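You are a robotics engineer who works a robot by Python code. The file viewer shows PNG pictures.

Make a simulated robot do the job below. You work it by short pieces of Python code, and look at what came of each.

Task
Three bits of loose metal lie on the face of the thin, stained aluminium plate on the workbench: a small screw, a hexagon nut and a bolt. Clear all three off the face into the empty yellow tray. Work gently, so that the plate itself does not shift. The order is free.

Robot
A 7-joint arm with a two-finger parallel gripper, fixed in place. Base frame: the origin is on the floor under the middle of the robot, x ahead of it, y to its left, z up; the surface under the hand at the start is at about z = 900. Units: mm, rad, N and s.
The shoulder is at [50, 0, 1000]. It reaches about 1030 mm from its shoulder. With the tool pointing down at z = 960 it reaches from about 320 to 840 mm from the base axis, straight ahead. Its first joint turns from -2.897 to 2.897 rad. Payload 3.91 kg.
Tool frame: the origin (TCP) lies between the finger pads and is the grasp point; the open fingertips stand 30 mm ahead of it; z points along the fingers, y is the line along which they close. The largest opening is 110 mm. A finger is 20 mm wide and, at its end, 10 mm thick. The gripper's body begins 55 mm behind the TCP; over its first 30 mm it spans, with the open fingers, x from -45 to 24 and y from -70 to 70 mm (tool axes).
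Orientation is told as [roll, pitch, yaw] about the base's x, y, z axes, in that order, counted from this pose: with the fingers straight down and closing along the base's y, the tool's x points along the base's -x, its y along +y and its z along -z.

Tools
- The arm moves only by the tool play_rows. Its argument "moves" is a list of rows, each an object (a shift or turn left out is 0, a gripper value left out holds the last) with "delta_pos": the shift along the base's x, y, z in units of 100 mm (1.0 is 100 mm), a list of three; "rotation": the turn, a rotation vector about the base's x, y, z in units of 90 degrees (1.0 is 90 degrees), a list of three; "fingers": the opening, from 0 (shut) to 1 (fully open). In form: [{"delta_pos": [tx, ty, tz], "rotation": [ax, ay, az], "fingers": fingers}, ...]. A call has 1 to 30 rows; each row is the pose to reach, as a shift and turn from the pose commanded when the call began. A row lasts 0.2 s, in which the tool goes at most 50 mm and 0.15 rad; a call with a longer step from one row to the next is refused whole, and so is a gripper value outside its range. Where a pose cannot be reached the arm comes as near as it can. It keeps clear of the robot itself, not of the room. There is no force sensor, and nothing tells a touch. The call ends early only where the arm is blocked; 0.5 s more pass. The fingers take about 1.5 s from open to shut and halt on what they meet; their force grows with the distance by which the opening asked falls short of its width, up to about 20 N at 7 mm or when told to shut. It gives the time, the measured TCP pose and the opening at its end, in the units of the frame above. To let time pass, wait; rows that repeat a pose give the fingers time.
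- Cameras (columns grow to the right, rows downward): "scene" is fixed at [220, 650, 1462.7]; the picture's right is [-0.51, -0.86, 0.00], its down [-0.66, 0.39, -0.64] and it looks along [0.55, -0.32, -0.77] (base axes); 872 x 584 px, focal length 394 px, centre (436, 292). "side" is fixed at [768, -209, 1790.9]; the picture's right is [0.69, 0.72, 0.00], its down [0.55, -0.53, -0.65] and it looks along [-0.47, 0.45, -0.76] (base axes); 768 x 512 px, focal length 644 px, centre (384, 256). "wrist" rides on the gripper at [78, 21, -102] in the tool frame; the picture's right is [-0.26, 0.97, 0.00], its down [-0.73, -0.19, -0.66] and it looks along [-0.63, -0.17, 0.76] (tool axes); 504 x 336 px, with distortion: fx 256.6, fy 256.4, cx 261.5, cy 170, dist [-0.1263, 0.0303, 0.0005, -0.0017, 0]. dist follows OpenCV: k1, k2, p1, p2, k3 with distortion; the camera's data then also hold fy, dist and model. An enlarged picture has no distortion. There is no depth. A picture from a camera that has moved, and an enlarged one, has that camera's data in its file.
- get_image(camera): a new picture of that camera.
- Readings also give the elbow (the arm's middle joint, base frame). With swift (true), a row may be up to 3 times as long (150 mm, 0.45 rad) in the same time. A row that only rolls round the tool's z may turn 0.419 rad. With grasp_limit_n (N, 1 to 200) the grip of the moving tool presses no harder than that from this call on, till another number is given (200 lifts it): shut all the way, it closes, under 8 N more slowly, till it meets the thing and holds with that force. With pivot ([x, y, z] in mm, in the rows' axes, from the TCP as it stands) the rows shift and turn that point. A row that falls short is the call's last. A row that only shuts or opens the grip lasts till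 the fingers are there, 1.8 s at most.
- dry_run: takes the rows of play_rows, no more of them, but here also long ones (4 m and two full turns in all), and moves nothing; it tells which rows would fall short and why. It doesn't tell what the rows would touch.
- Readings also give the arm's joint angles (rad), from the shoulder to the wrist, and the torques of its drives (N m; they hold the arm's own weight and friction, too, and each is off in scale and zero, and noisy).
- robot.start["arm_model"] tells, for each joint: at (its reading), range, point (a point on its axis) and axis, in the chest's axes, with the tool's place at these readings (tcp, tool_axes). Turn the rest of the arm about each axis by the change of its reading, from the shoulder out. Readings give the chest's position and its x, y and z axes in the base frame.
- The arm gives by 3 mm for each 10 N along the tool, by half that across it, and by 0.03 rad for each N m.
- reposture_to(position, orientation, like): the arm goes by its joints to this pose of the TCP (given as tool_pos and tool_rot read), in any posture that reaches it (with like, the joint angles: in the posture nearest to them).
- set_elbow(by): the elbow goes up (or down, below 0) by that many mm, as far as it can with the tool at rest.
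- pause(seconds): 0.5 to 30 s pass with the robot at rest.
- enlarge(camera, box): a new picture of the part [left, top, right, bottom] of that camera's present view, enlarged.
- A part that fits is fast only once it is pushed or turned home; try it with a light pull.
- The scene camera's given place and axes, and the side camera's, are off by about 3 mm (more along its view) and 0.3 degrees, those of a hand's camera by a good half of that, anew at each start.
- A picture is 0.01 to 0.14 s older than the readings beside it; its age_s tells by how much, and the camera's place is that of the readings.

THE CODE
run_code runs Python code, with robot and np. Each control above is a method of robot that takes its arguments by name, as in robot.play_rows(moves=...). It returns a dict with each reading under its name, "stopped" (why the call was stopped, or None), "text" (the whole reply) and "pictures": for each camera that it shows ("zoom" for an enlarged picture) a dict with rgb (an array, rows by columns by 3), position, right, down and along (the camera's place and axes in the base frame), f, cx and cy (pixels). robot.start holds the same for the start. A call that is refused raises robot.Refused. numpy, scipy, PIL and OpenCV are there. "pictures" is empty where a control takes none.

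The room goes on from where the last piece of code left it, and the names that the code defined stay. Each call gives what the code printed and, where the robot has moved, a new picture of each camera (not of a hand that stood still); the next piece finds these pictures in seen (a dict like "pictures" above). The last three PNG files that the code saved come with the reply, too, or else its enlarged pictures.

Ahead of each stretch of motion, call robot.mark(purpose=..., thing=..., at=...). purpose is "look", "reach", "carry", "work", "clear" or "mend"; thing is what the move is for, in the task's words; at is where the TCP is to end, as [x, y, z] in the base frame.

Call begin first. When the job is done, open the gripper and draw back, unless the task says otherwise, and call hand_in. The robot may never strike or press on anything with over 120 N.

Request:
begin()

```text
The code runs in /workdir/runs/start0.
t: 0.0
tool_pos: [419.9, 286.0, 1214.0]
tool_rot: [0.0, -0.003, 0.001]
width: 110.0
joint angles: [-0.642, 0.059, 0.017, 1.606, -0.002, 1.478, 0.66]
joint torques: [-0.4, -15.83, -0.47, -10.26, 0.04, -0.03, 0.0]
elbow: [99.1, 41.1, 1418.7]
chest position: [-0.0, -0.4, 998.6]
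chest axes: [[1.0, 0.0, 0.0], [0.0, 1.0, -0.0001], [0.0, 0.0001, 1.0]]
at 0 s; pictures: scene, wrist, side
```

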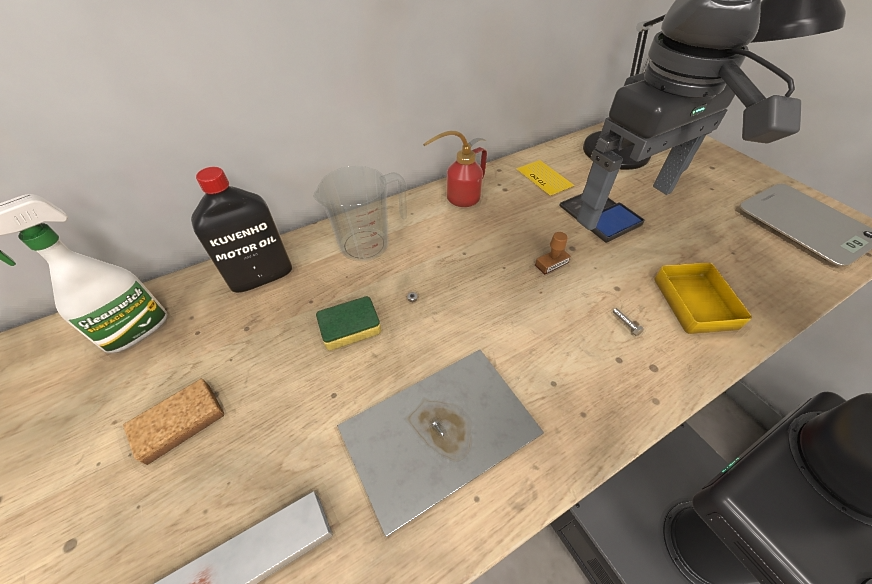

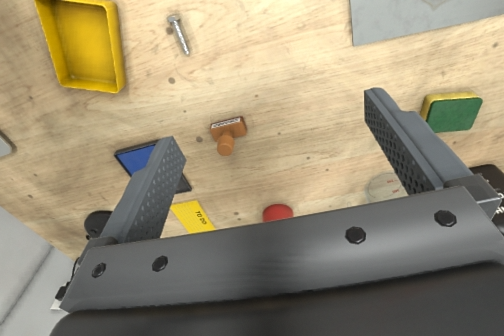

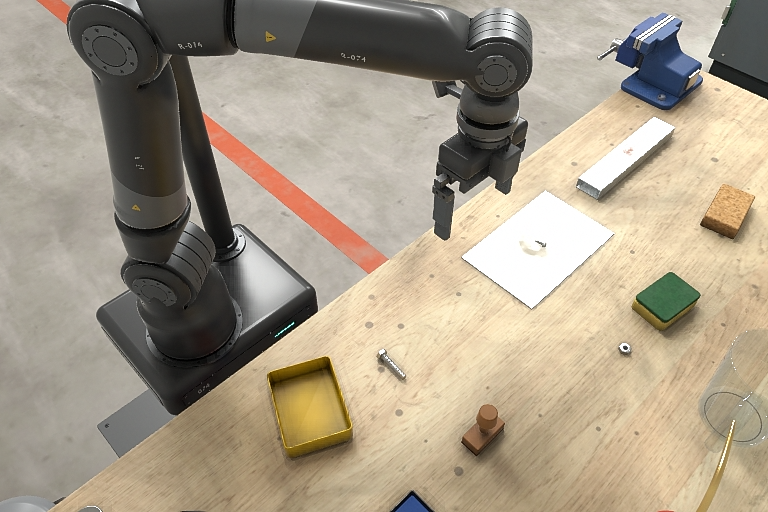

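```python
from PIL import Image
def save(p,name):
    Image.fromarray(np.asarray(p['rgb']).astype(np.uint8)).save(name)
print(robot.start.keys())
print(robot.start['arm_model'])
a=robot.enlarge(camera='scene',box=[330,340,550,540]); save(a['pictures']['zoom'],'a.png')
b=robot.enlarge(camera='side',box=[455,180,625,315]); save(b['pictures']['zoom'],'b.png')
c=robot.enlarge(camera='scene',box=[400,395,480,460]); save(c['pictures']['zoom'],'c.png')
for r in (a,b,c):
    print({k:(v if k!='rgb' else v.shape) for k,v in r['pictures']['zoom'].items()})
```

```text
dict_keys(['stopped', 'text', 't', 'tool_pos', 'tool_rot', 'width', 'joint angles', 'joint torques', 'elbow', 'chest position', 'chest axes', 'pictures', 'arm_model'])
{'at': [-0.64228, 0.05917, 0.0171, 1.605, -0.00105, 1.47742, 0.65939], 'range': [[-2.86234, 2.86234], [-1.46608, 2.05949], [-2.56563, 2.56563], [0.03491, 2.56563], [-2.86234, 2.86234], [-2.00713, 2.00713], [-3.00197, 3.00197]], 'point': [[50.0, 0.0, -179.8], [50.0, -0.1, 0.2], [55.9, 4.4, 126.0], [101.0, 39.0, 417.2], [204.7, 119.3, 444.7], [418.7, 285.3, 419.4], [418.7, 285.3, 349.4]], 'axis': [[0.0, 0.0001, -1.0], [-0.599, 0.8008, 0.0], [0.0473, 0.0353, 0.9983], [-0.6126, 0.7904, 0.001], [0.7869, 0.6101, -0.0931], [-0.6127, 0.7903, 0.0], [0.0001, 0.0, -1.0]], 'slides': [False, False, False, False, False, False, False], 'tcp': [418.8, 285.3, 214.4], 'tool_axes': [[-1.0, 0.0, -0.0001], [0.0, 1.0, 0.0], [0.0001, 0.0, -1.0]]}
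{'position': array([ 220. ,  650. , 1462.7]), 'right': array([-0.507, -0.862,  0.   ]), 'down': array([-0.6649,  0.3911, -0.6364]), 'along': array([ 0.5485, -0.3226, -0.7714]), 'f': 1151.0, 'cx': 424.3, 'cy': -140.2, 'age_s': 0.13, 'rgb': (584, 872, 3)}
{'position': array([ 768. , -209. , 1790.9]), 'right': array([0.6917, 0.7222, 0.    ]), 'down': array([ 0.5486, -0.5254, -0.6504]), 'along': array([-0.4697,  0.4499, -0.7596]), 'f': 2442.6, 'cx': -207.6, 'cy': 288.2, 'age_s': 0.123, 'rgb': (512, 768, 3)}
{'position': array([ 220. ,  650. , 1462.7]), 'right': array([-0.507, -0.862,  0.   ]), 'down': array([-0.6649,  0.3911, -0.6364]), 'along': array([ 0.5485, -0.3226, -0.7714]), 'f': 3541.5, 'cx': 400.1, 'cy': -925.4, 'age_s': 0.13, 'rgb': (584, 872, 3)}
at 0 s; pictures: a.png, b.png, c.png
```

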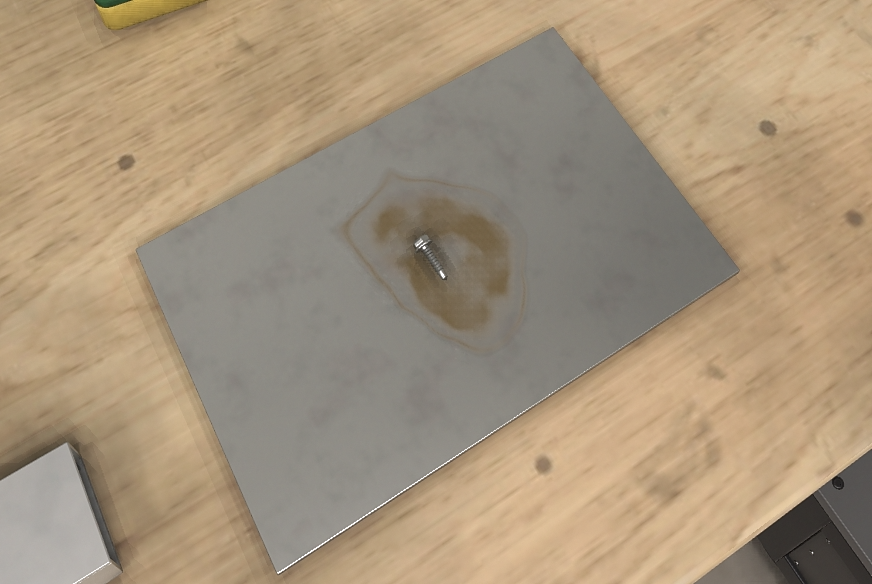

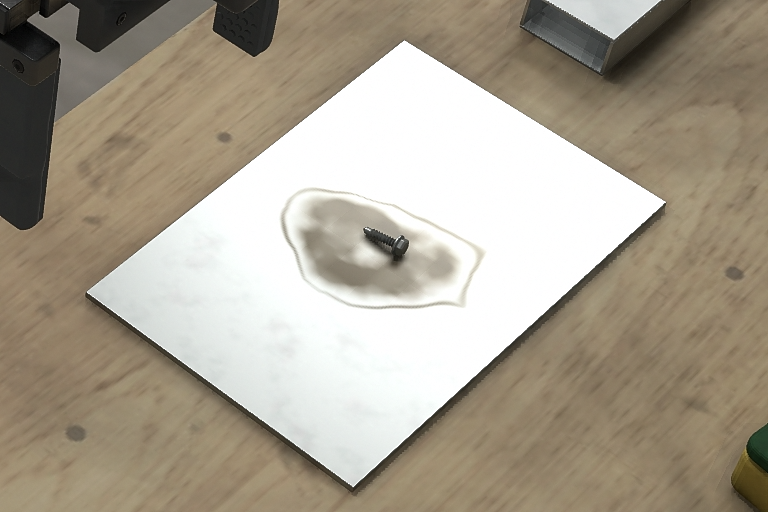

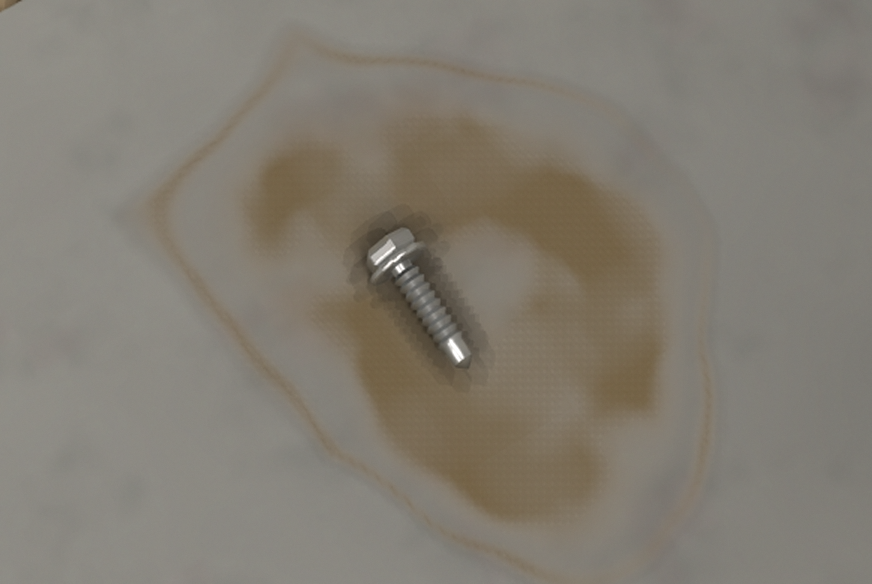

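```python
Z={}
def zoom(cam,box,name=None):
    r=robot.enlarge(camera=cam,box=box)['pictures']['zoom']
    if name: save(r,name+'.png'); Z[name]=r
    return r
Z['screw_scene']=c['pictures']['zoom']; Z['plate_scene']=a['pictures']['zoom']; Z['plate_side']=b['pictures']['zoom']
zoom('scene',[380,275,445,319],'nut_scene')
zoom('scene',[590,295,668,347],'bolt_scene')
zoom('scene',[630,245,780,345],'tray_scene')
```

```text
at 0 s; pictures: nut_scene.png, bolt_scene.png, tray_scene.png
```

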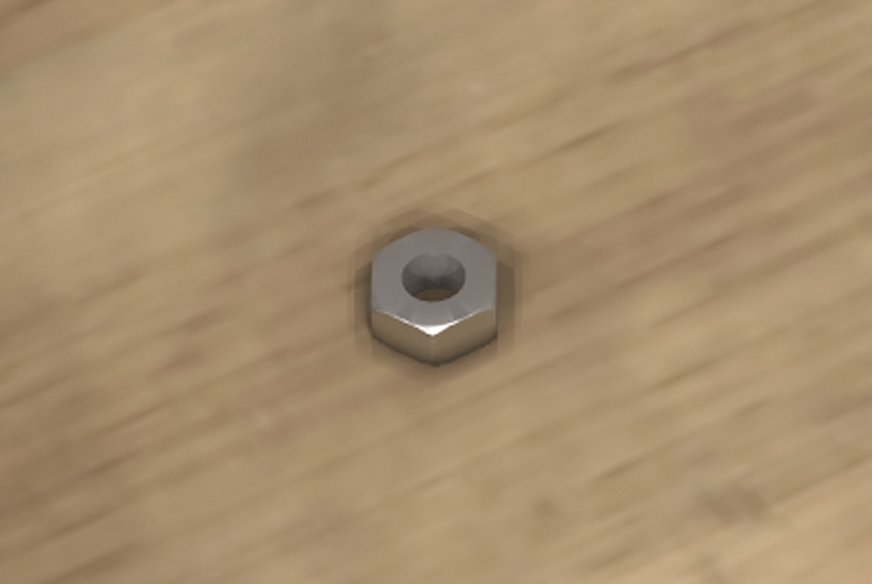

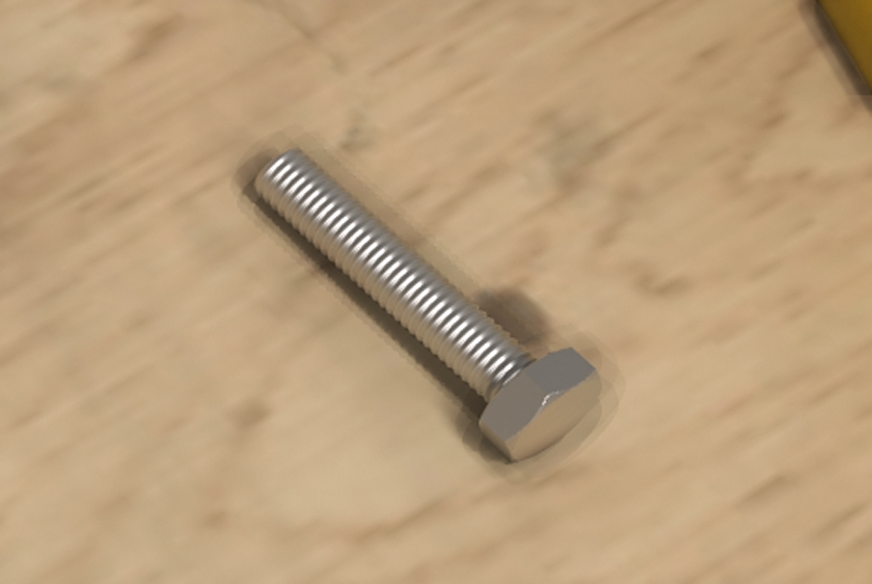

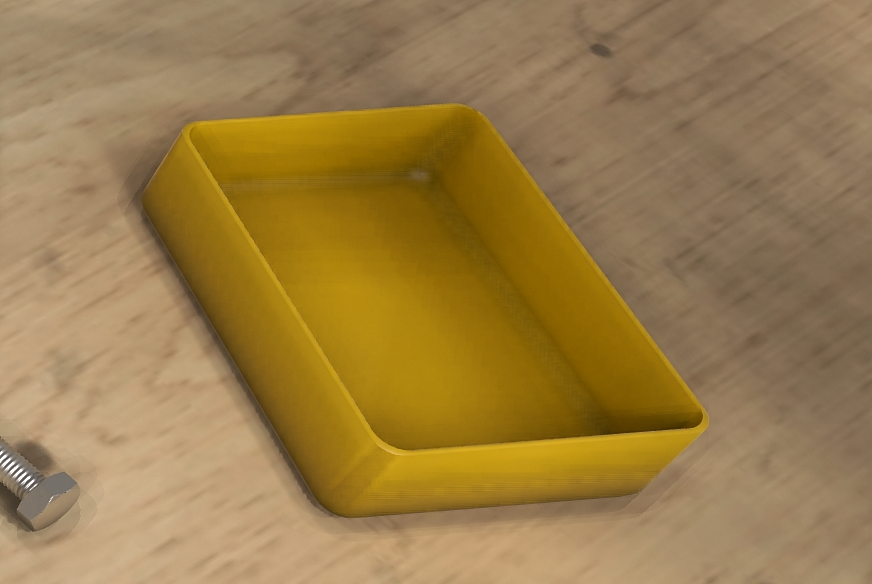

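```python
zoom('side',[595,328,655,368],'nut_side')
zoom('side',[355,339,430,389],'bolt_side')
zoom('side',[510,224,570,264],'screw_side')
```

```text
at 0 s; pictures: nut_side.png, bolt_side.png, screw_side.png
```

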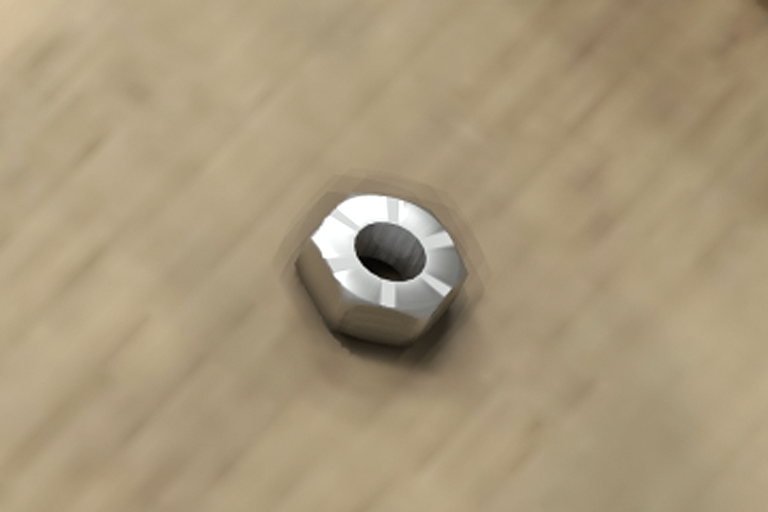

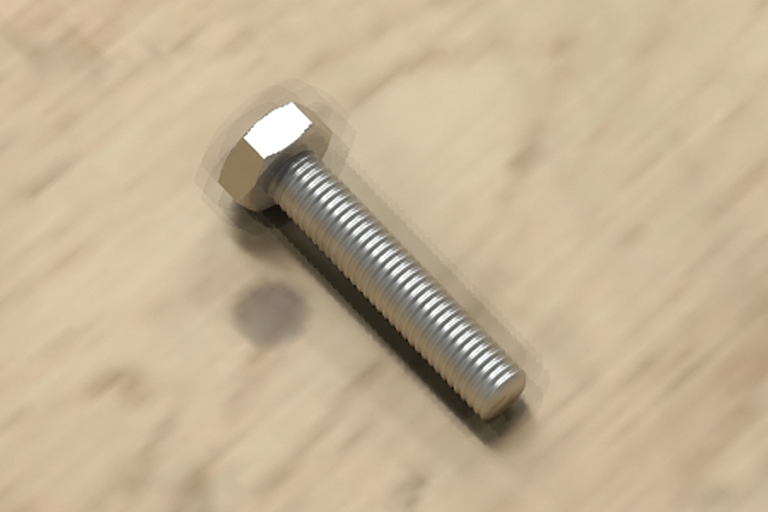

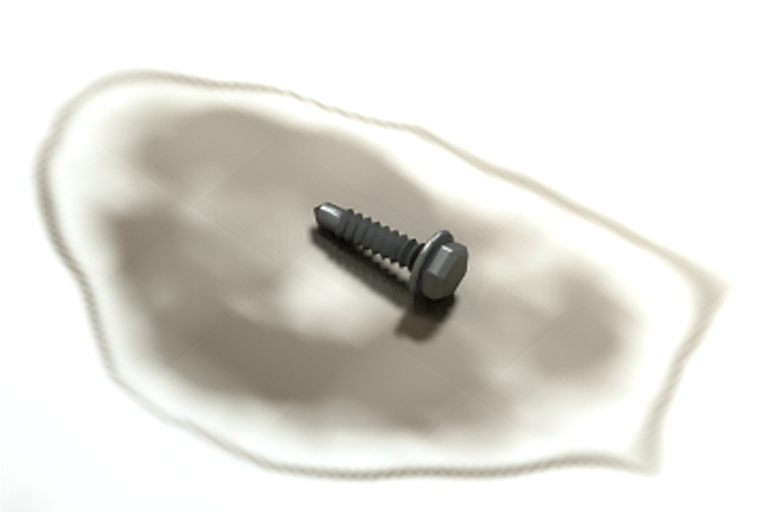

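```python
zoom('side',[540,0,768,240],'far_side')
zoom('scene',[0,330,380,584],'left_scene')
zoom('scene',[500,100,872,350],'right_scene')
```

```text
at 0 s; pictures: far_side.png, left_scene.png, right_scene.png
```

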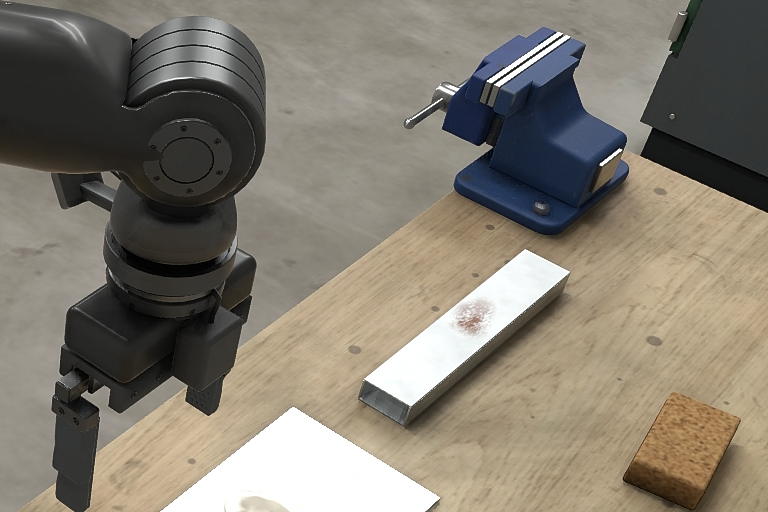

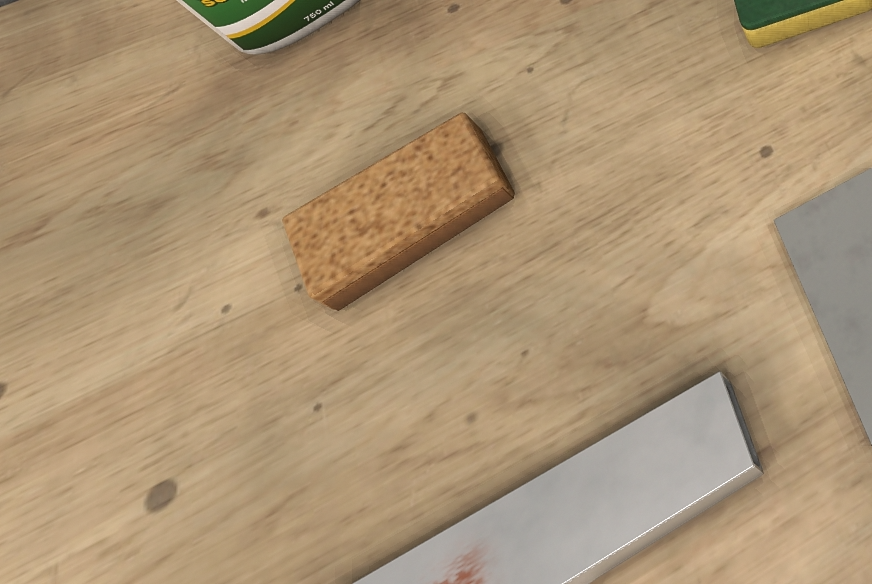

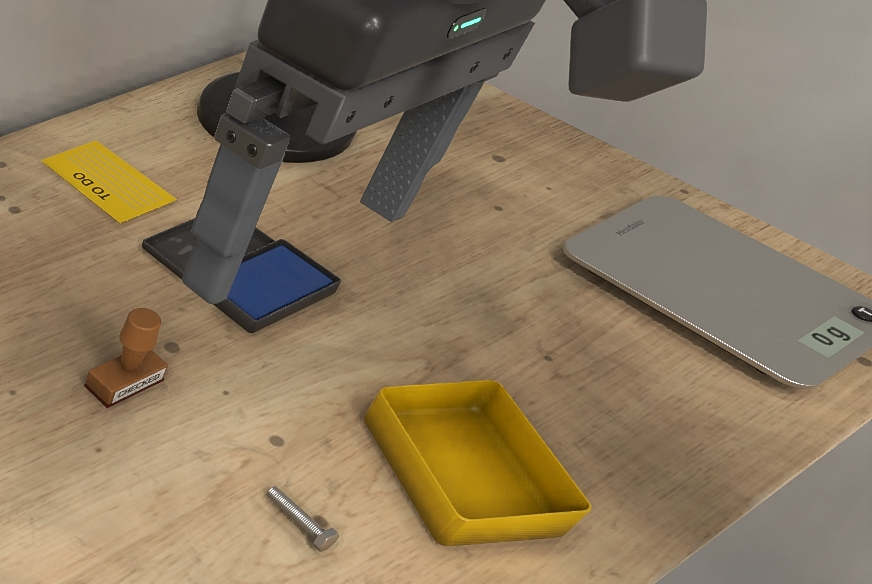

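```python
def ray(p,u,v):
    d=np.array(p['along'])+np.array(p['right'])*(u-p['cx'])/p['f']+np.array(p['down'])*(v-p['cy'])/p.get('fy',p['f'])
    return np.array(p['position'],float),d/np.linalg.norm(d)
def onz(p,u,v,z):
    o,d=ray(p,u,v); return o+d*(z-o[2])/d[2]
def tri(*obs):
    A=np.zeros((3,3));bb=np.zeros(3);rs=[ray(*o) for o in obs]
    for o,d in rs:
        M=np.eye(3)-np.outer(d,d);A+=M;bb+=M@o
    x=np.linalg.solve(A,bb)
    return x.round(1),[round(float(np.linalg.norm(np.cross(x-o,d))),1) for o,d in rs]
def proj(p,X):
    d=np.array(X,float)-p['position']; z=d@p['along']
    return np.array([p['cx']+p['f']*(d@p['right'])/z,p['cy']+p.get('fy',p['f'])*(d@p['down'])/z])
print('nut top',tri((Z['nut_scene'],433.5,277),(Z['nut_side'],390,251)))
print('bolt tip',tri((Z['bolt_scene'],277,168),(Z['bolt_side'],503,396)))
print('bolt head',tri((Z['bolt_scene'],553,420),(Z['bolt_side'],265,147)))
print('screw tip',tri((Z['screw_scene'],466,366),(Z['screw_side'],314,210)))
print('screw head',tri((Z['screw_scene'],388,244),(Z['screw_side'],447,272)))
for s,t in (((554,28),(354,487)),((739,269),(86,293)),((279,573),(405,41)),((137,249),(666,203))):
    print('plate',tri((Z['plate_scene'],*s),(Z['plate_side'],*t)))
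zoom('side',[235,345,400,465],'tray_side')
zoom('side',[420,160,540,245],'grip_side')
zoom('scene',[560,130,730,240],'grip_scene')
print({k:(v if k!='rgb' else v.shape) for k,v in robot.start['pictures']['wrist'].items()})
```

```text
nut top (array([630. , 459.9, 907.3]), [1.1, 1.1])
bolt tip (array([421.5, 165.4, 904.9]), [0.7, 0.7])
bolt head (array([365.6, 168.3, 908. ]), [0.9, 0.9])
screw tip (array([385.2, 541.6, 906. ]), [0.7, 0.7])
screw head (array([407.1, 543. , 909.3]), [0.8, 0.8])
plate (array([476.3, 416.1, 903.4]), [1.4, 1.4])
plate (array([317.8, 415.4, 903.5]), [0.7, 0.7])
plate (array([317.3, 664.5, 904.1]), [1.5, 1.5])
plate (array([476.4, 664.8, 903.3]), [1.3, 1.3])
{'position': array([ 342.2,  306.2, 1317. ]), 'right': array([2.588e-01, 9.659e-01, 2.000e-04]), 'down': array([ 0.7295, -0.1956,  0.6554]), 'along': array([ 0.6332, -0.1694, -0.7552]), 'f': 256.6, 'cx': 261.5, 'cy': 170.0, 'fy': 256.4, 'dist': array([-0.1263,  0.0303,  0.0005, -0.0017,  0.    ]), 'model': 'radial', 'age_s': 0.107, 'rgb': (336, 504, 3)}
at 0 s; pictures: tray_side.png, grip_side.png, grip_scene.png
```

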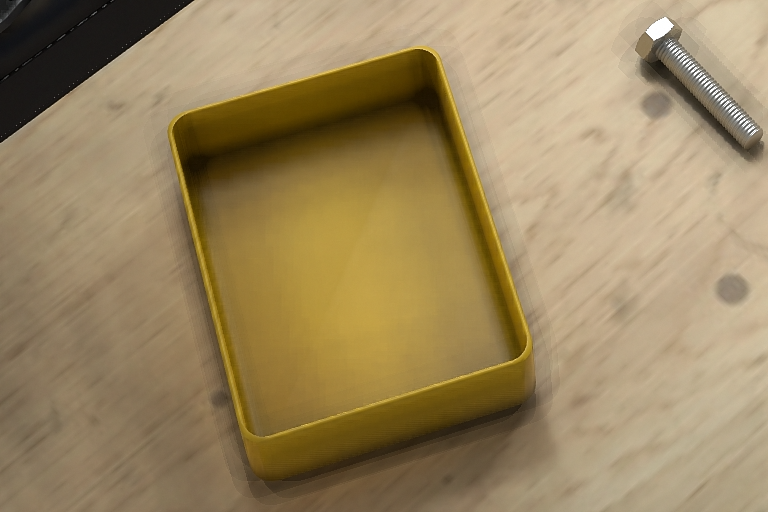

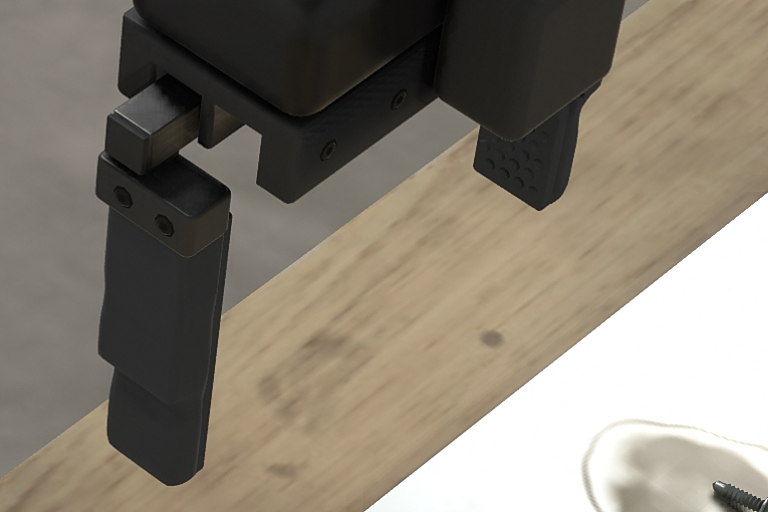

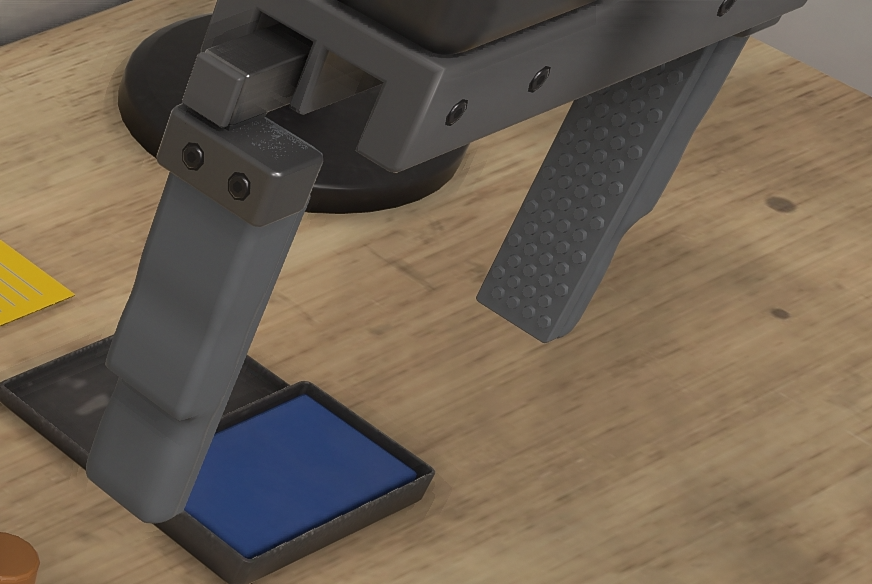

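```python
from scipy.spatial.transform import Rotation as R
R0=np.diag([-1.,1,-1])
def toolR(rot): return R.from_euler('xyz',rot).as_matrix()@R0
tp=np.array(robot.start['tool_pos']);TR=toolR(robot.start['tool_rot'])
for sx in(-10,10):
  for sy in(-55,55):
    X=tp+TR@np.array([sx,sy,30])
    print(X.round(1),proj(Z['grip_scene'],X).round(),proj(Z['grip_side'],X).round())
print('tray rim')
for s,t in (((186,125),(530,356)),((474,106),(253,439)),((707,422),(171,119)),((392,453),(434,48))):
    print(tri((Z['tray_scene'],*s),(Z['tray_side'],*t)))
zoom('wrist',[140,5,230,65],'bolt_w0')
zoom('wrist',[330,0,504,116],'pl_w0')
zoom('wrist',[20,0,170,100],'tray_w0')
```

```text
[ 430.  231. 1184.] [471. 293.] [204. 475.]
[ 429.9  341.  1184. ] [116. 450.] [537. 222.]
[ 410.  231. 1184.] [542. 339.] [135. 424.]
[ 409.9  341.  1184. ] [185. 504.] [467. 177.]
tray rim
(array([439. ,  41. , 934.3]), [1.2, 1.2])
(array([398. , -43.9, 934.8]), [1.3, 1.3])
(array([285. ,   9.3, 935.5]), [0.3, 0.3])
(array([325. ,  95.5, 934.3]), [2.1, 2.1])
at 0 s; pictures: bolt_w0.png, pl_w0.png, tray_w0.png
```

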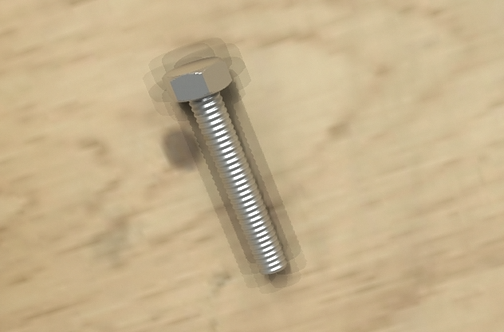

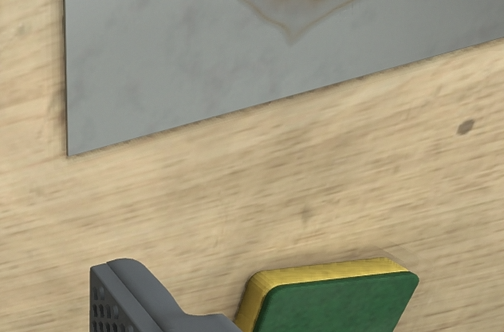

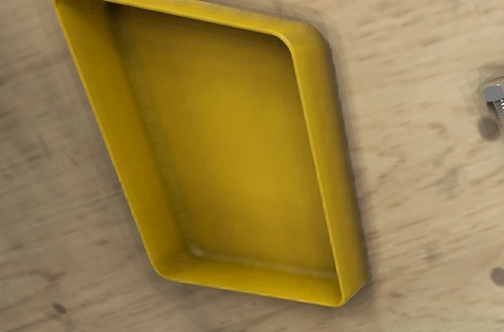

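```python
print('plate corner w',onz(Z['pl_w0'],68,156,903.5).round(1))
print('bolt tip w',onz(Z['bolt_w0'],274,268,905).round(1),'head',onz(Z['bolt_w0'],200,73,908.5).round(1))
print(tri((Z['bolt_w0'],274,268),(Z['bolt_scene'],277,168),(Z['bolt_side'],503,396)))
print('knot',tri((Z['bolt_w0'],180,148),(Z['bolt_side'],269,313)), tri((Z['bolt_scene'],511,320),(Z['bolt_side'],269,313)))
# nut corners
for uv in ((372,308),(433,335),(496,307),(496,254),(373,256)): print('nut c',onz(Z['nut_scene'],*uv,906.8).round(1))
for uv in ((309,238),(346,303),(427,319),(467,272)): print('nut c side',onz(Z['nut_side'],*uv,906.8).round(1))
S=robot.start['pictures']['scene']
for uv in ((316,312),(369,296),(380,323),(326,342)): print('sponge',onz(S,*uv,928).round())
print('stamp',onz(S,556,262,910).round(), 'jug',onz(S,365,241,900).round())

cmd={'p':np.array(robot.start['tool_pos'],float),'yaw':0.0,'f':110.0}
def plan(wps,speed=40.,ease_in=True,ease_out=True,blend=35.,turn=(0.,1.),fing=(0.,1.),yaw=None,f=None,amax=14.):
    """smooth path from the commanded pose through wps; corners rounded"""
    P=[cmd['p'].copy()]+[np.array(w,float) for w in wps]
    pts=[P[0]]
    for i in range(1,len(P)-1):
        a,b_,c_=P[i-1],P[i],P[i+1]
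        r1=min(blend,np.linalg.norm(b_-a)*0.5);r2=min(blend,np.linalg.norm(c_-b_)*0.5)
        s=b_+(a-b_)/np.linalg.norm(a-b_)*r1;e=b_+(c_-b_)/np.linalg.norm(c_-b_)*r2
        for t in np.linspace(0,1,15): pts.append((1-t)**2*s+2*t*(1-t)*b_+t*t*e)
    pts.append(P[-1]);pts=np.array(pts)
    L=np.r_[0,np.cumsum(np.linalg.norm(np.diff(pts,axis=0),axis=1))]
    for n in range(1,60):
        k=np.arange(n)
        v=np.minimum(speed,np.minimum((k+0.6)*amax if ease_in else 1e9,(n-k-0.55)*amax if ease_out else 1e9))*np.ones(n)
        if v.sum()>=L[-1]: break
    s=np.cumsum(v)/v.sum()
    y1=cmd['yaw'] if yaw is None else yaw; f1=cmd['f'] if f is None else f
    out=[]
    for i,si in enumerate(s):
        p=np.array([np.interp(si*L[-1],L,pts[:,j]) for j in range(3)])
        ty=np.clip((si-turn[0])/(turn[1]-turn[0]),0,1); tf=np.clip((si-fing[0])/(fing[1]-fing[0]),0,1)
        out.append((p,cmd['yaw']+(y1-cmd['yaw'])*ty,cmd['f']+(f1-cmd['f'])*tf))
    return out
def rows(path):
    return [{'delta_pos':[float(x) for x in (p-cmd['p'])/100],'rotation':[0,0,float((y-cmd['yaw'])/90)],'fingers':float(np.clip(f/110,0,1))} for p,y,f in path]
def play(path,**kw):
    global last
    last=robot.play_rows(moves=rows(path),**kw)
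    cmd['p'],cmd['yaw'],cmd['f']=path[-1][0].copy(),path[-1][1],path[-1][2]
    print('t',last['t'],'cmd',cmd['p'].round(1),cmd['yaw'],'pos',last['tool_pos'],'rot',last['tool_rot'],'w',last['width'],'stopped',last['stopped'])
    print('   tq',last['joint torques'])
    return last
path=plan([[390,167,1030],[390,167,965]],yaw=-3,f=36,turn=(0,.8),fing=(0,.6),blend=60)
for q in path: print(q[0].round(),round(q[1],1),round(q[2]))
print(robot.dry_run(moves=rows(path))['text'])
```

```text
plate corner w [479.7 417.9 903.5]
bolt tip w [423.8 164.4 905. ] head [368.6 168.7 908.5]
(array([422.3, 165.1, 905.4]), [1.4, 1.4, 0.4])
knot (array([385.5, 151.1, 901.7]), [0.3, 0.3]) (array([384. , 151.8, 899.5]), [0.8, 0.8])
nut c [628.7 468.9 906.8]
nut c [620.3 464.  906.8]
nut c [620.3 454.3 906.8]
nut c [628.4 449.9 906.8]
nut c [636.7 464.6 906.8]
nut c side [622.6 455.5 906.8]
nut c side [631.1 450.6 906.8]
nut c side [639.4 455.9 906.8]
nut c side [639.1 465.5 906.8]
sponge [665. 623. 928.]
sponge [652. 532. 928.]
sponge [590. 540. 928.]
sponge [600. 630. 928.]
stamp [560. 180. 910.] jug [813. 472. 900.]
[ 419.  282. 1207.] -0.1 106
[ 416.  270. 1189.] -0.4 97
[ 411.  250. 1159.] -0.9 81
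[ 406.  229. 1126.] -1.4 64
[ 400.  208. 1093.] -1.9 47
[ 395.  187. 1060.] -2.4 36
[ 391.  172. 1024.] -3.0 36
[390. 167. 991.] -3.0 36
[390. 167. 971.] -3.0 36
[390. 167. 965.] -3.0 36
every row is in reach
at 0 s; pictures: scene, wrist, side
```

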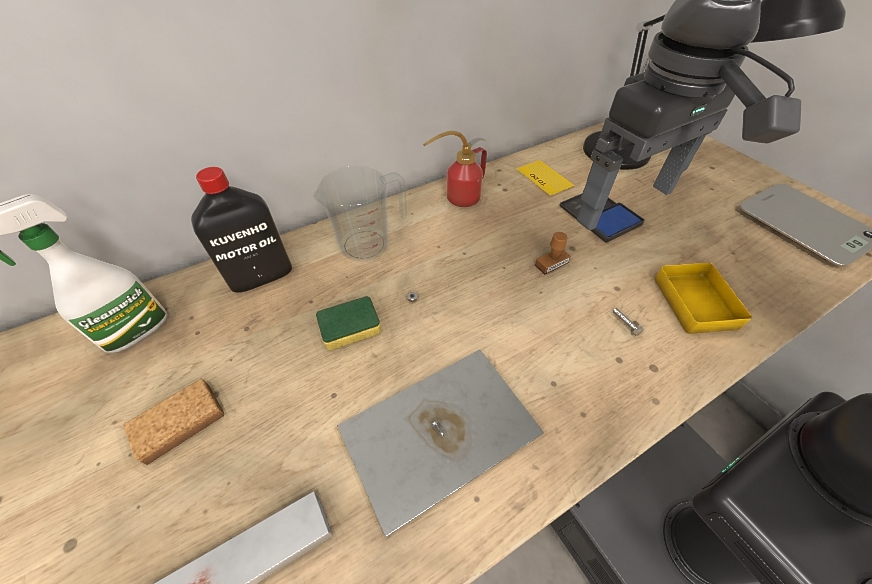

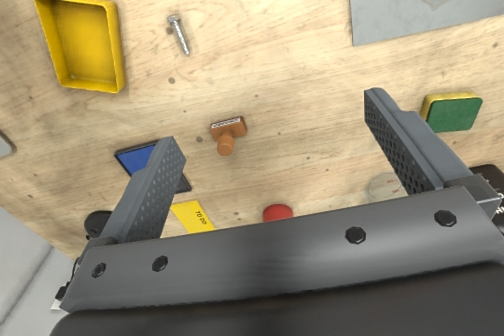

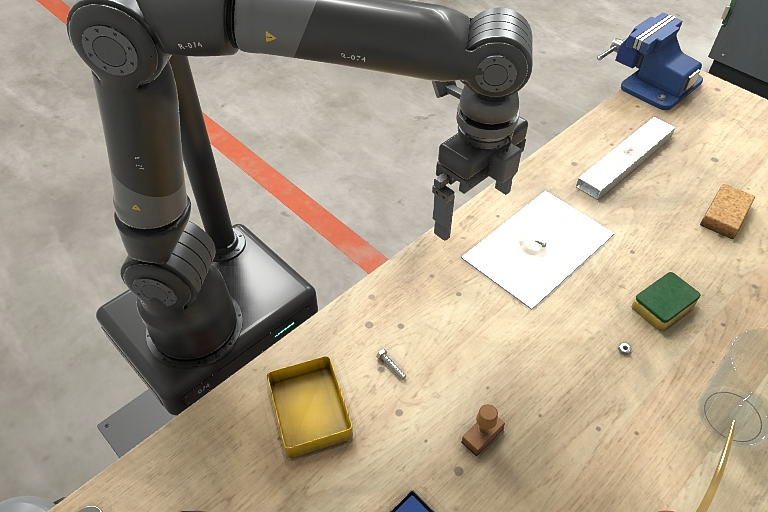

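```python
chk=[(np.array(p,float),y,30) for p,y in (([390,167,932],-3),([350,25,1000],-25),([342,30,934],-25),([630,460,932],-30),([397,542,934],3))]
print(robot.dry_run(moves=rows(chk))['text'])
robot.mark(purpose='reach',thing='bolt',at=[390,167,932])
r=play(path)
zoom('wrist',[170,70,350,190],'bolt_w1')
zoom('side',[340,290,460,390],'bolt_side1')
```

```text
every row is in reach
t 2.5 cmd [390. 167. 965.] -3.0 pos [388.7, 165.5, 964.0] rot [0.001, 0.002, -0.047] w 35.9 stopped None
   tq [-0.83, -13.86, -0.37, -8.11, -0.03, -0.15, 0.05]
at 2 s; pictures: scene, wrist, side, bolt_w1.png, bolt_side1.png
```

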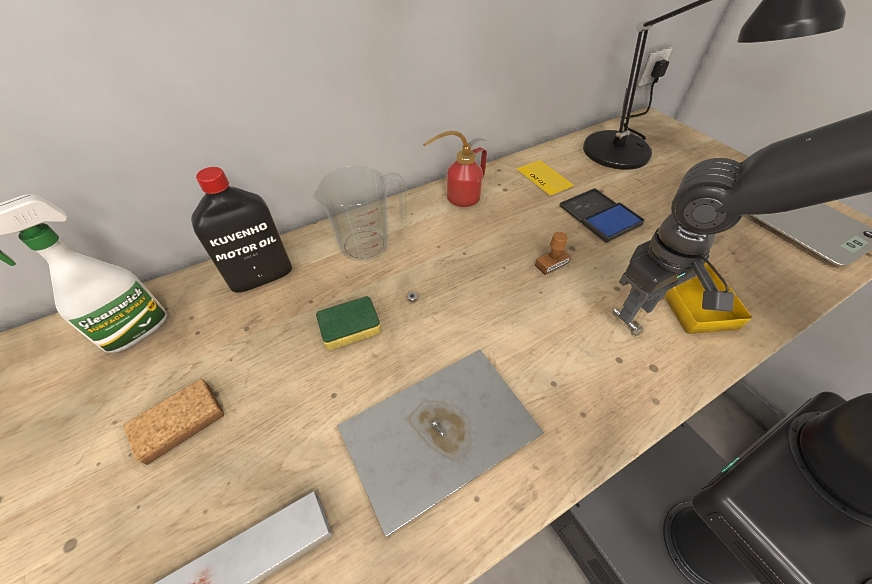

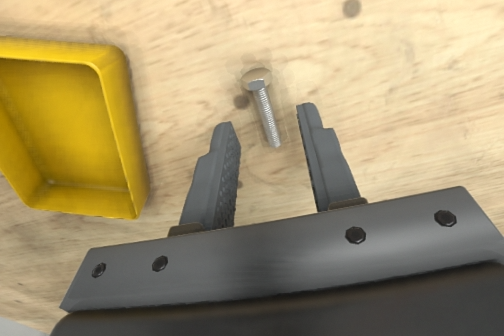

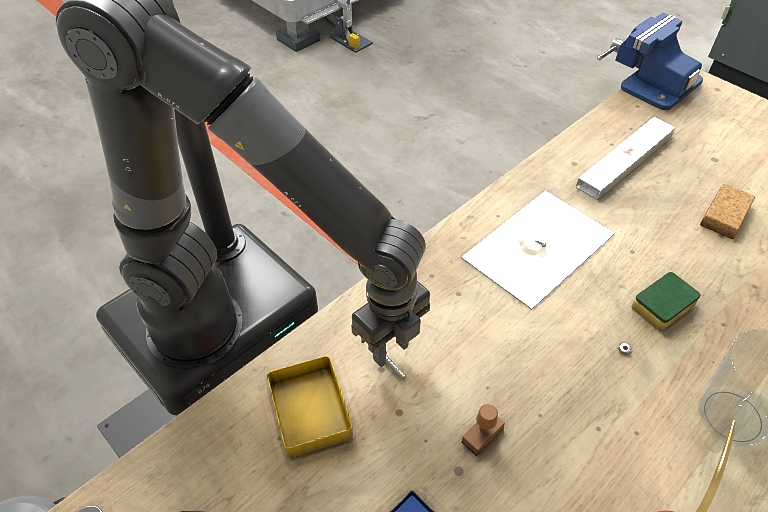

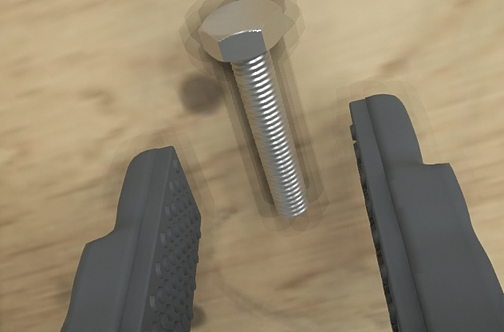

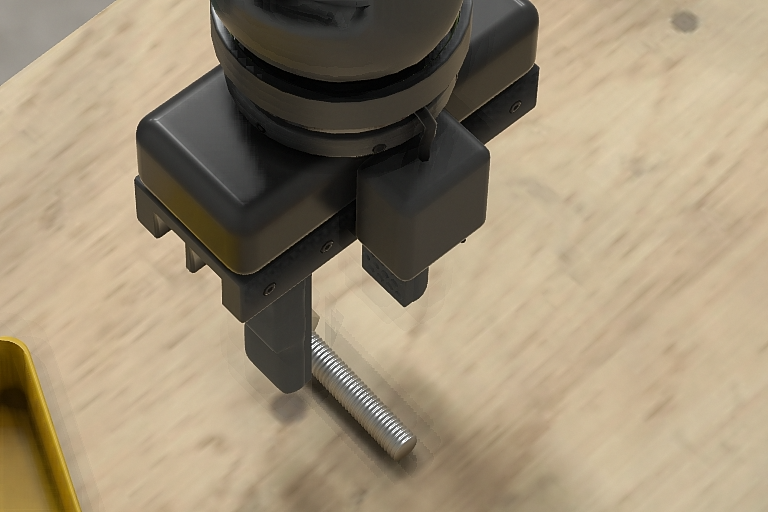

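```python
W=Z['bolt_w1']
print('knot',onz(W,201,93,900).round(1),tri((W,201,93),(Z['bolt_side'],269,313)),tri((W,201,93),(Z['bolt_scene'],511,320)),tri((W,201,93),(Z['bolt_w0'],180,148)))
print('tip',onz(W,294,210,905).round(1),'neck',onz(W,249,62,908).round(1))
tp=np.array(last['tool_pos']);TR=toolR(last['tool_rot'])
for sx in(-10,10):
  for sy in(-18,18):
    X=tp+TR@np.array([sx,sy,30])
    print(X.round(1),proj(W,X).round(),proj(Z['bolt_side1'],X).round())
zoom('scene',[595,280,675,340],'bolt_scene1')
for sx in(-10,10):
  for sy in(-18,18):
    X=tp+TR@np.array([sx,sy,30]); print(proj(Z['bolt_scene1'],X).round())
```

```text
knot [386.9 151.1 900. ] (array([385.9, 151.4, 901.9]), [0.2, 0.2]) (array([384.6, 151.9, 901.2]), [1.7, 1.7]) (array([384.9, 152.1, 904.6]), [0.1, 0.1])
tip [426.8 165.  905. ] neck [379.4 166.8 908. ]
[397.8 147.1 934. ] [193. 204.] [306. 386.]
[399.5 183.  934. ] [344. 170.] [395. 318.]
[377.8 148.  934. ] [164. 130.] [262. 342.]
[379.5 184.  934. ] [327.  90.] [351. 275.]
[472. 241.]
[319. 318.]
[561. 323.]
[406. 403.]
at 2 s; pictures: bolt_scene1.png
```

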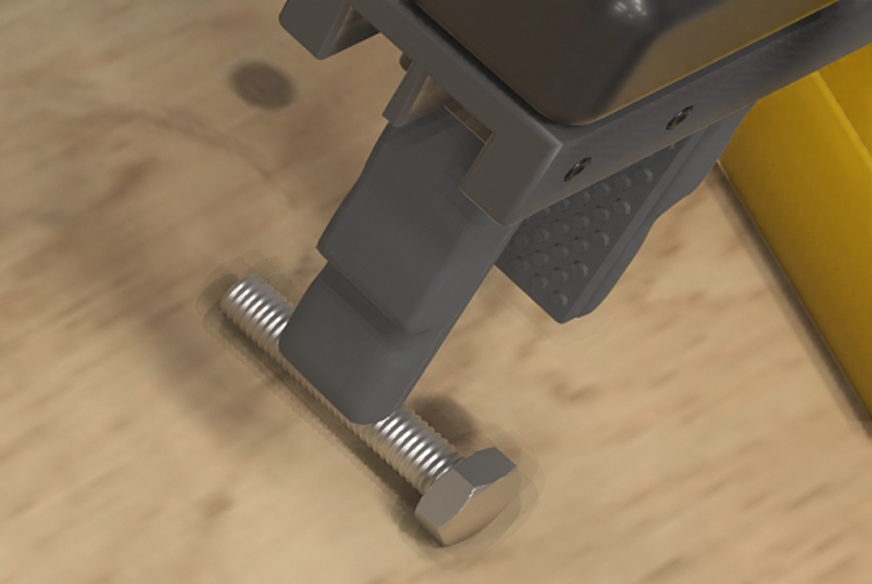

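```python
path=plan([[390.5,167,933.3]],speed=14,amax=8)
path.append((path[-1][0],path[-1][1],0.))
r=play(path)
zoom('wrist',[190,70,340,170],'bolt_w2')
zoom('scene',[595,280,675,340],'bolt_scene2')
```

```text
t 4.7 cmd [390.5 167.  933.3] -3.0 pos [389.5, 165.8, 932.8] rot [0.003, 0.002, -0.056] w 8.7 stopped None
   tq [-0.18, -14.67, -0.64, -7.81, 0.01, -0.03, -0.01]
at 5 s; pictures: scene, wrist, side, bolt_w2.png, bolt_scene2.png
```

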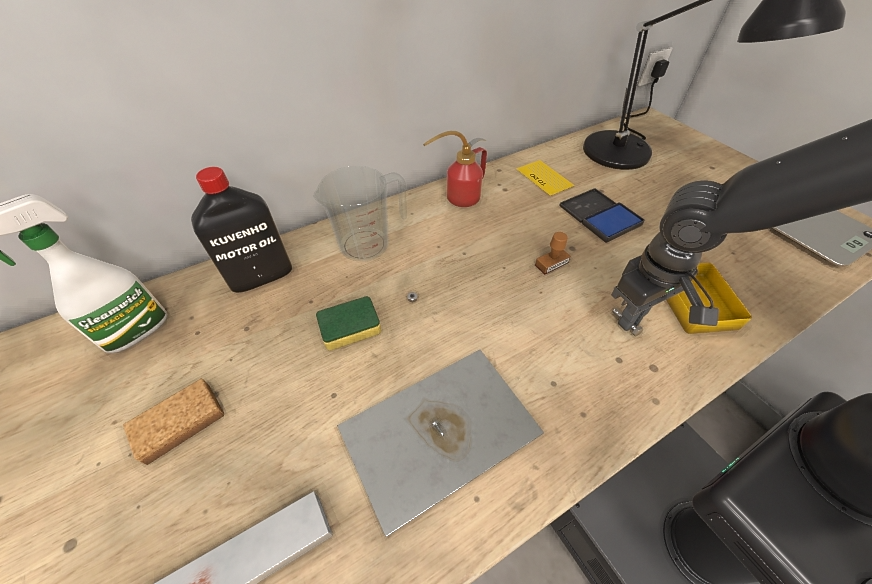

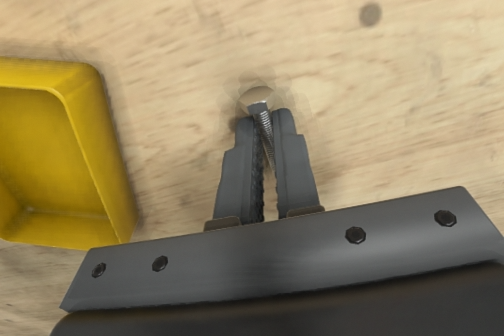

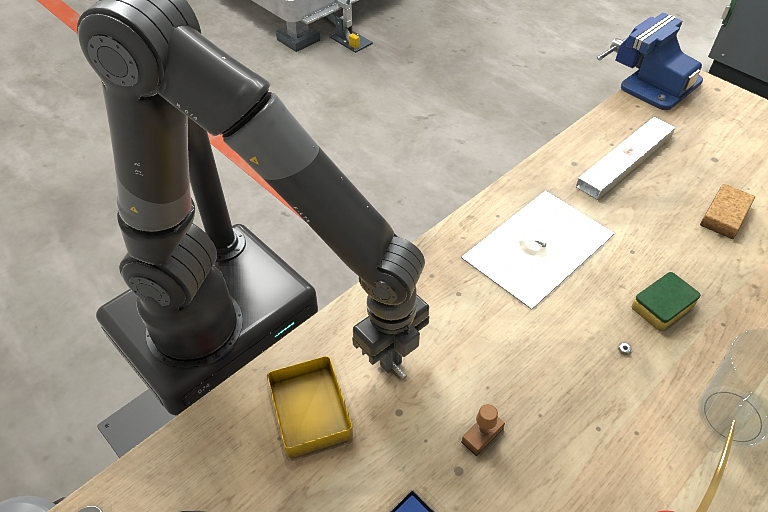

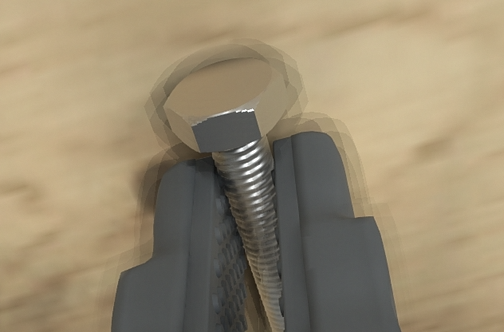

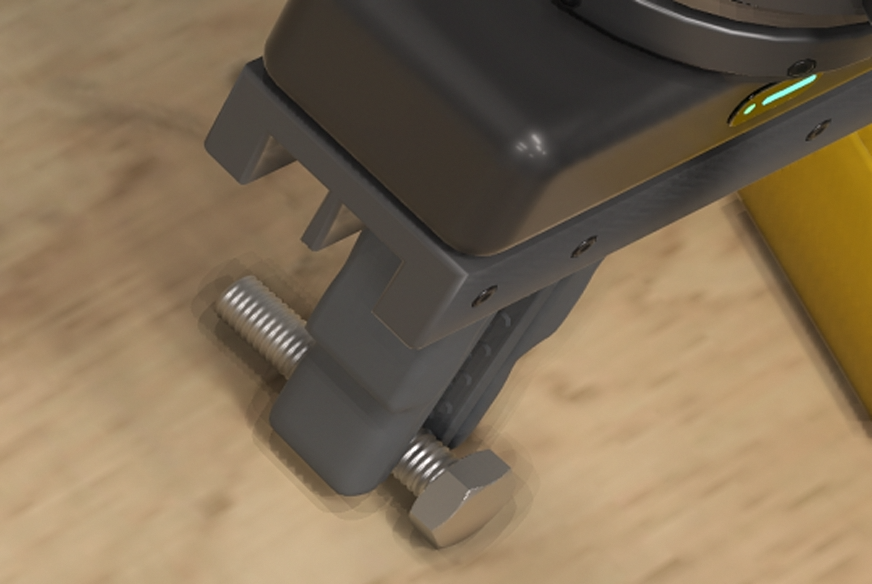

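```python
robot.mark(purpose='carry',thing='bolt',at=[341,26,936])
path=plan([[390.5,167,1000],[341,26,1000],[341,26,936.5]],speed=32,amax=9,yaw=-25,turn=(.15,.75),blend=40)
for q in path: print(q[0].round(),round(q[1],1),round(q[2]))
r=play(path)
zoom('wrist',[140,30,380,190],'bolt_w3')
zoom('side',[235,345,400,465],'tray_side3')
```

```text
[390. 167. 938.] -3.0 0
[390. 167. 952.] -3.0 0
[390. 167. 973.] -3.3 0
[385. 151. 996.] -7.6 0
[ 375.  124. 1000.] -11.9 0
[ 365.   96. 1000.] -16.2 0
[ 356.   68. 1000.] -20.5 0
[346.  41. 995.] -24.8 0
[341.  26. 973.] -25.0 0
[341.  26. 952.] -25.0 0
[341.  26. 940.] -25.0 0
[341.  26. 936.] -25.0 0
t 7.3 cmd [341.   26.  936.5] -25.0 pos [339.5, 25.4, 937.5] rot [0.001, 0.001, -0.431] w 8.7 stopped None
   tq [-0.81, -7.86, -0.4, -7.06, 0.23, -0.18, 0.0]
at 7 s; pictures: scene, wrist, side, bolt_w3.png, tray_side3.png
```

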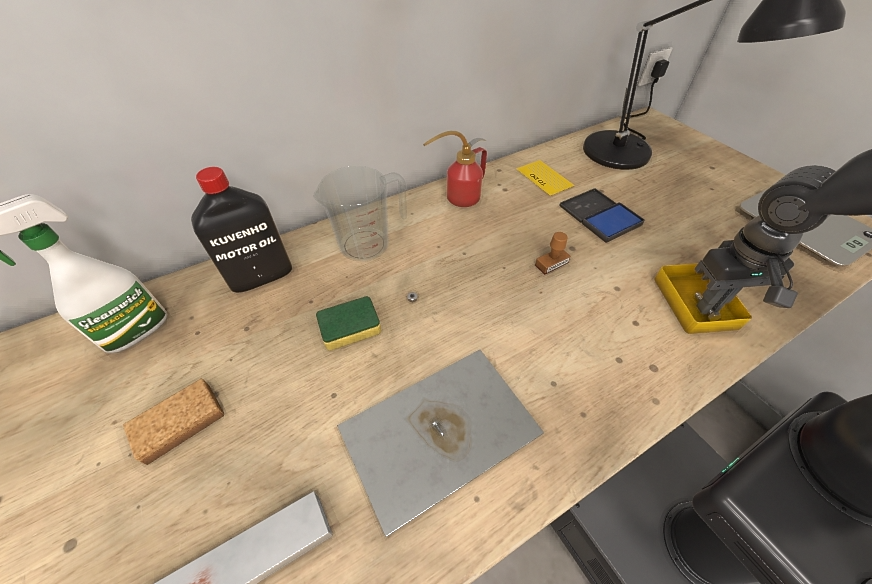

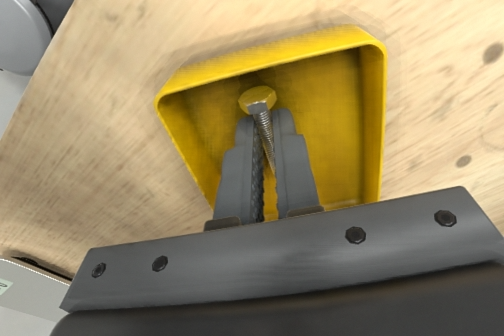

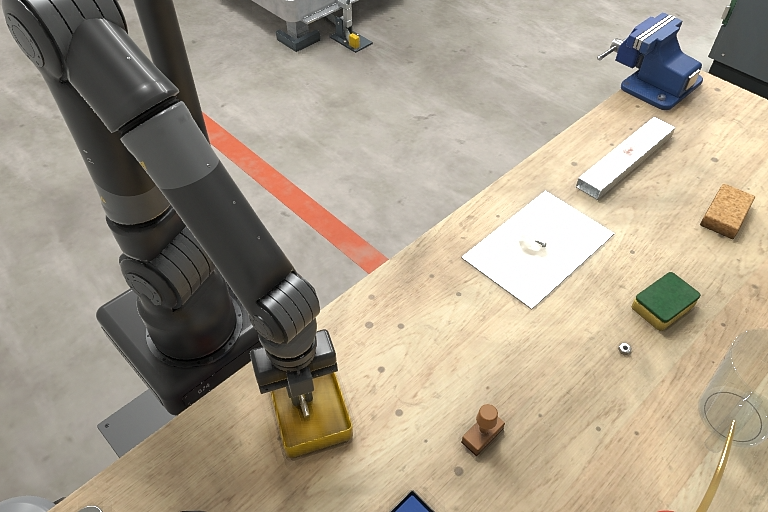

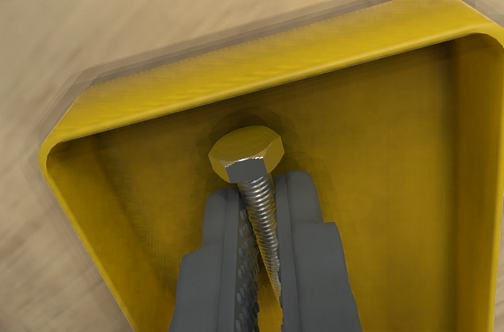

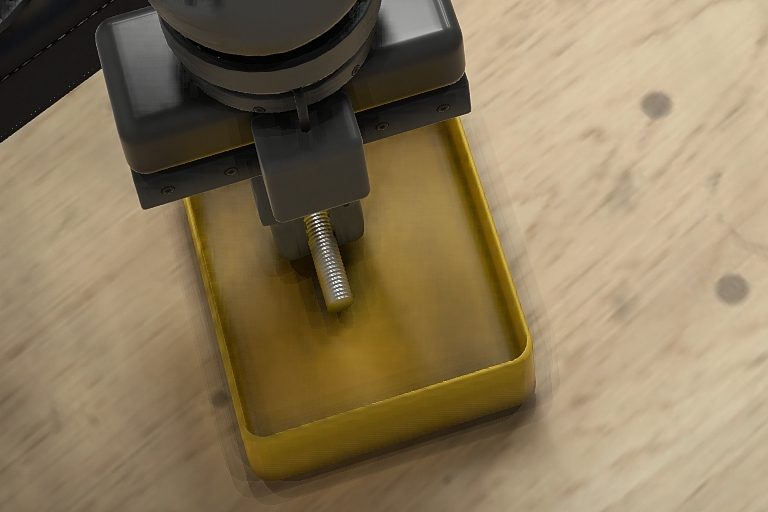

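```python
p=cmd['p']+[0,0,-2.0]
r=play([(p,-25,0.)]) if False else None
robot.mark(purpose='clear',thing='bolt',at=[341,26,985])
path=[(p,-25.,0.),(p,-25.,26.)]
r=play(path)
zoom('side',[235,345,400,465],'tray_side4')
robot.mark(purpose='reach',thing='hexagon nut',at=[629,459,932])
path=plan([[341,26,1012],[629.5,459.5,1012],[629.5,459.5,962]],speed=45,amax=12,yaw=-29.5,f=36,turn=(.15,.8),fing=(.2,.6),blend=45)
for q in path: print(q[0].round(),round(q[1],1),round(q[2]))
if r['width']>22: r=play(path)
zoom('wrist',[190,60,340,160],'nut_w1')
zoom('scene',[375,265,455,319],'nut_scene1')
```

```text
t 8.2 cmd [341.   26.  934.5] -25.0 pos [340.7, 26.3, 934.1] rot [-0.001, 0.0, -0.438] w 25.5 stopped None
   tq [-0.46, -8.1, -0.54, -7.28, 0.11, -0.07, -0.06]
[341.  26. 941.] -25.0 26
[341.  26. 960.] -25.0 26
[342.  28. 990.] -25.0 26
[ 361.   55. 1011.] -25.0 26
[ 385.   91. 1012.] -25.5 27
[ 409.  127. 1012.] -26.0 28
[ 433.  164. 1012.] -26.5 30
[ 457.  200. 1012.] -27.0 32
[ 481.  236. 1012.] -27.5 34
[ 504.  272. 1012.] -27.9 35
[ 528.  308. 1012.] -28.4 36
[ 552.  344. 1012.] -28.9 36
[ 576.  380. 1012.] -29.4 36
[ 600.  416. 1012.] -29.5 36
[ 622.  448. 1007.] -29.5 36
[630. 460. 984.] -29.5 36
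[630. 460. 967.] -29.5 36
[630. 460. 962.] -29.5 36
t 12.3 cmd [629.5 459.5 962. ] -29.5 pos [628.2, 458.5, 962.2] rot [-0.001, -0.002, -0.511] w 35.4 stopped None
   tq [-0.37, -34.28, -0.36, -9.43, 0.06, -0.15, 0.05]
at 12 s; pictures: scene, wrist, side, tray_side4.png, nut_w1.png, nut_scene1.png
```

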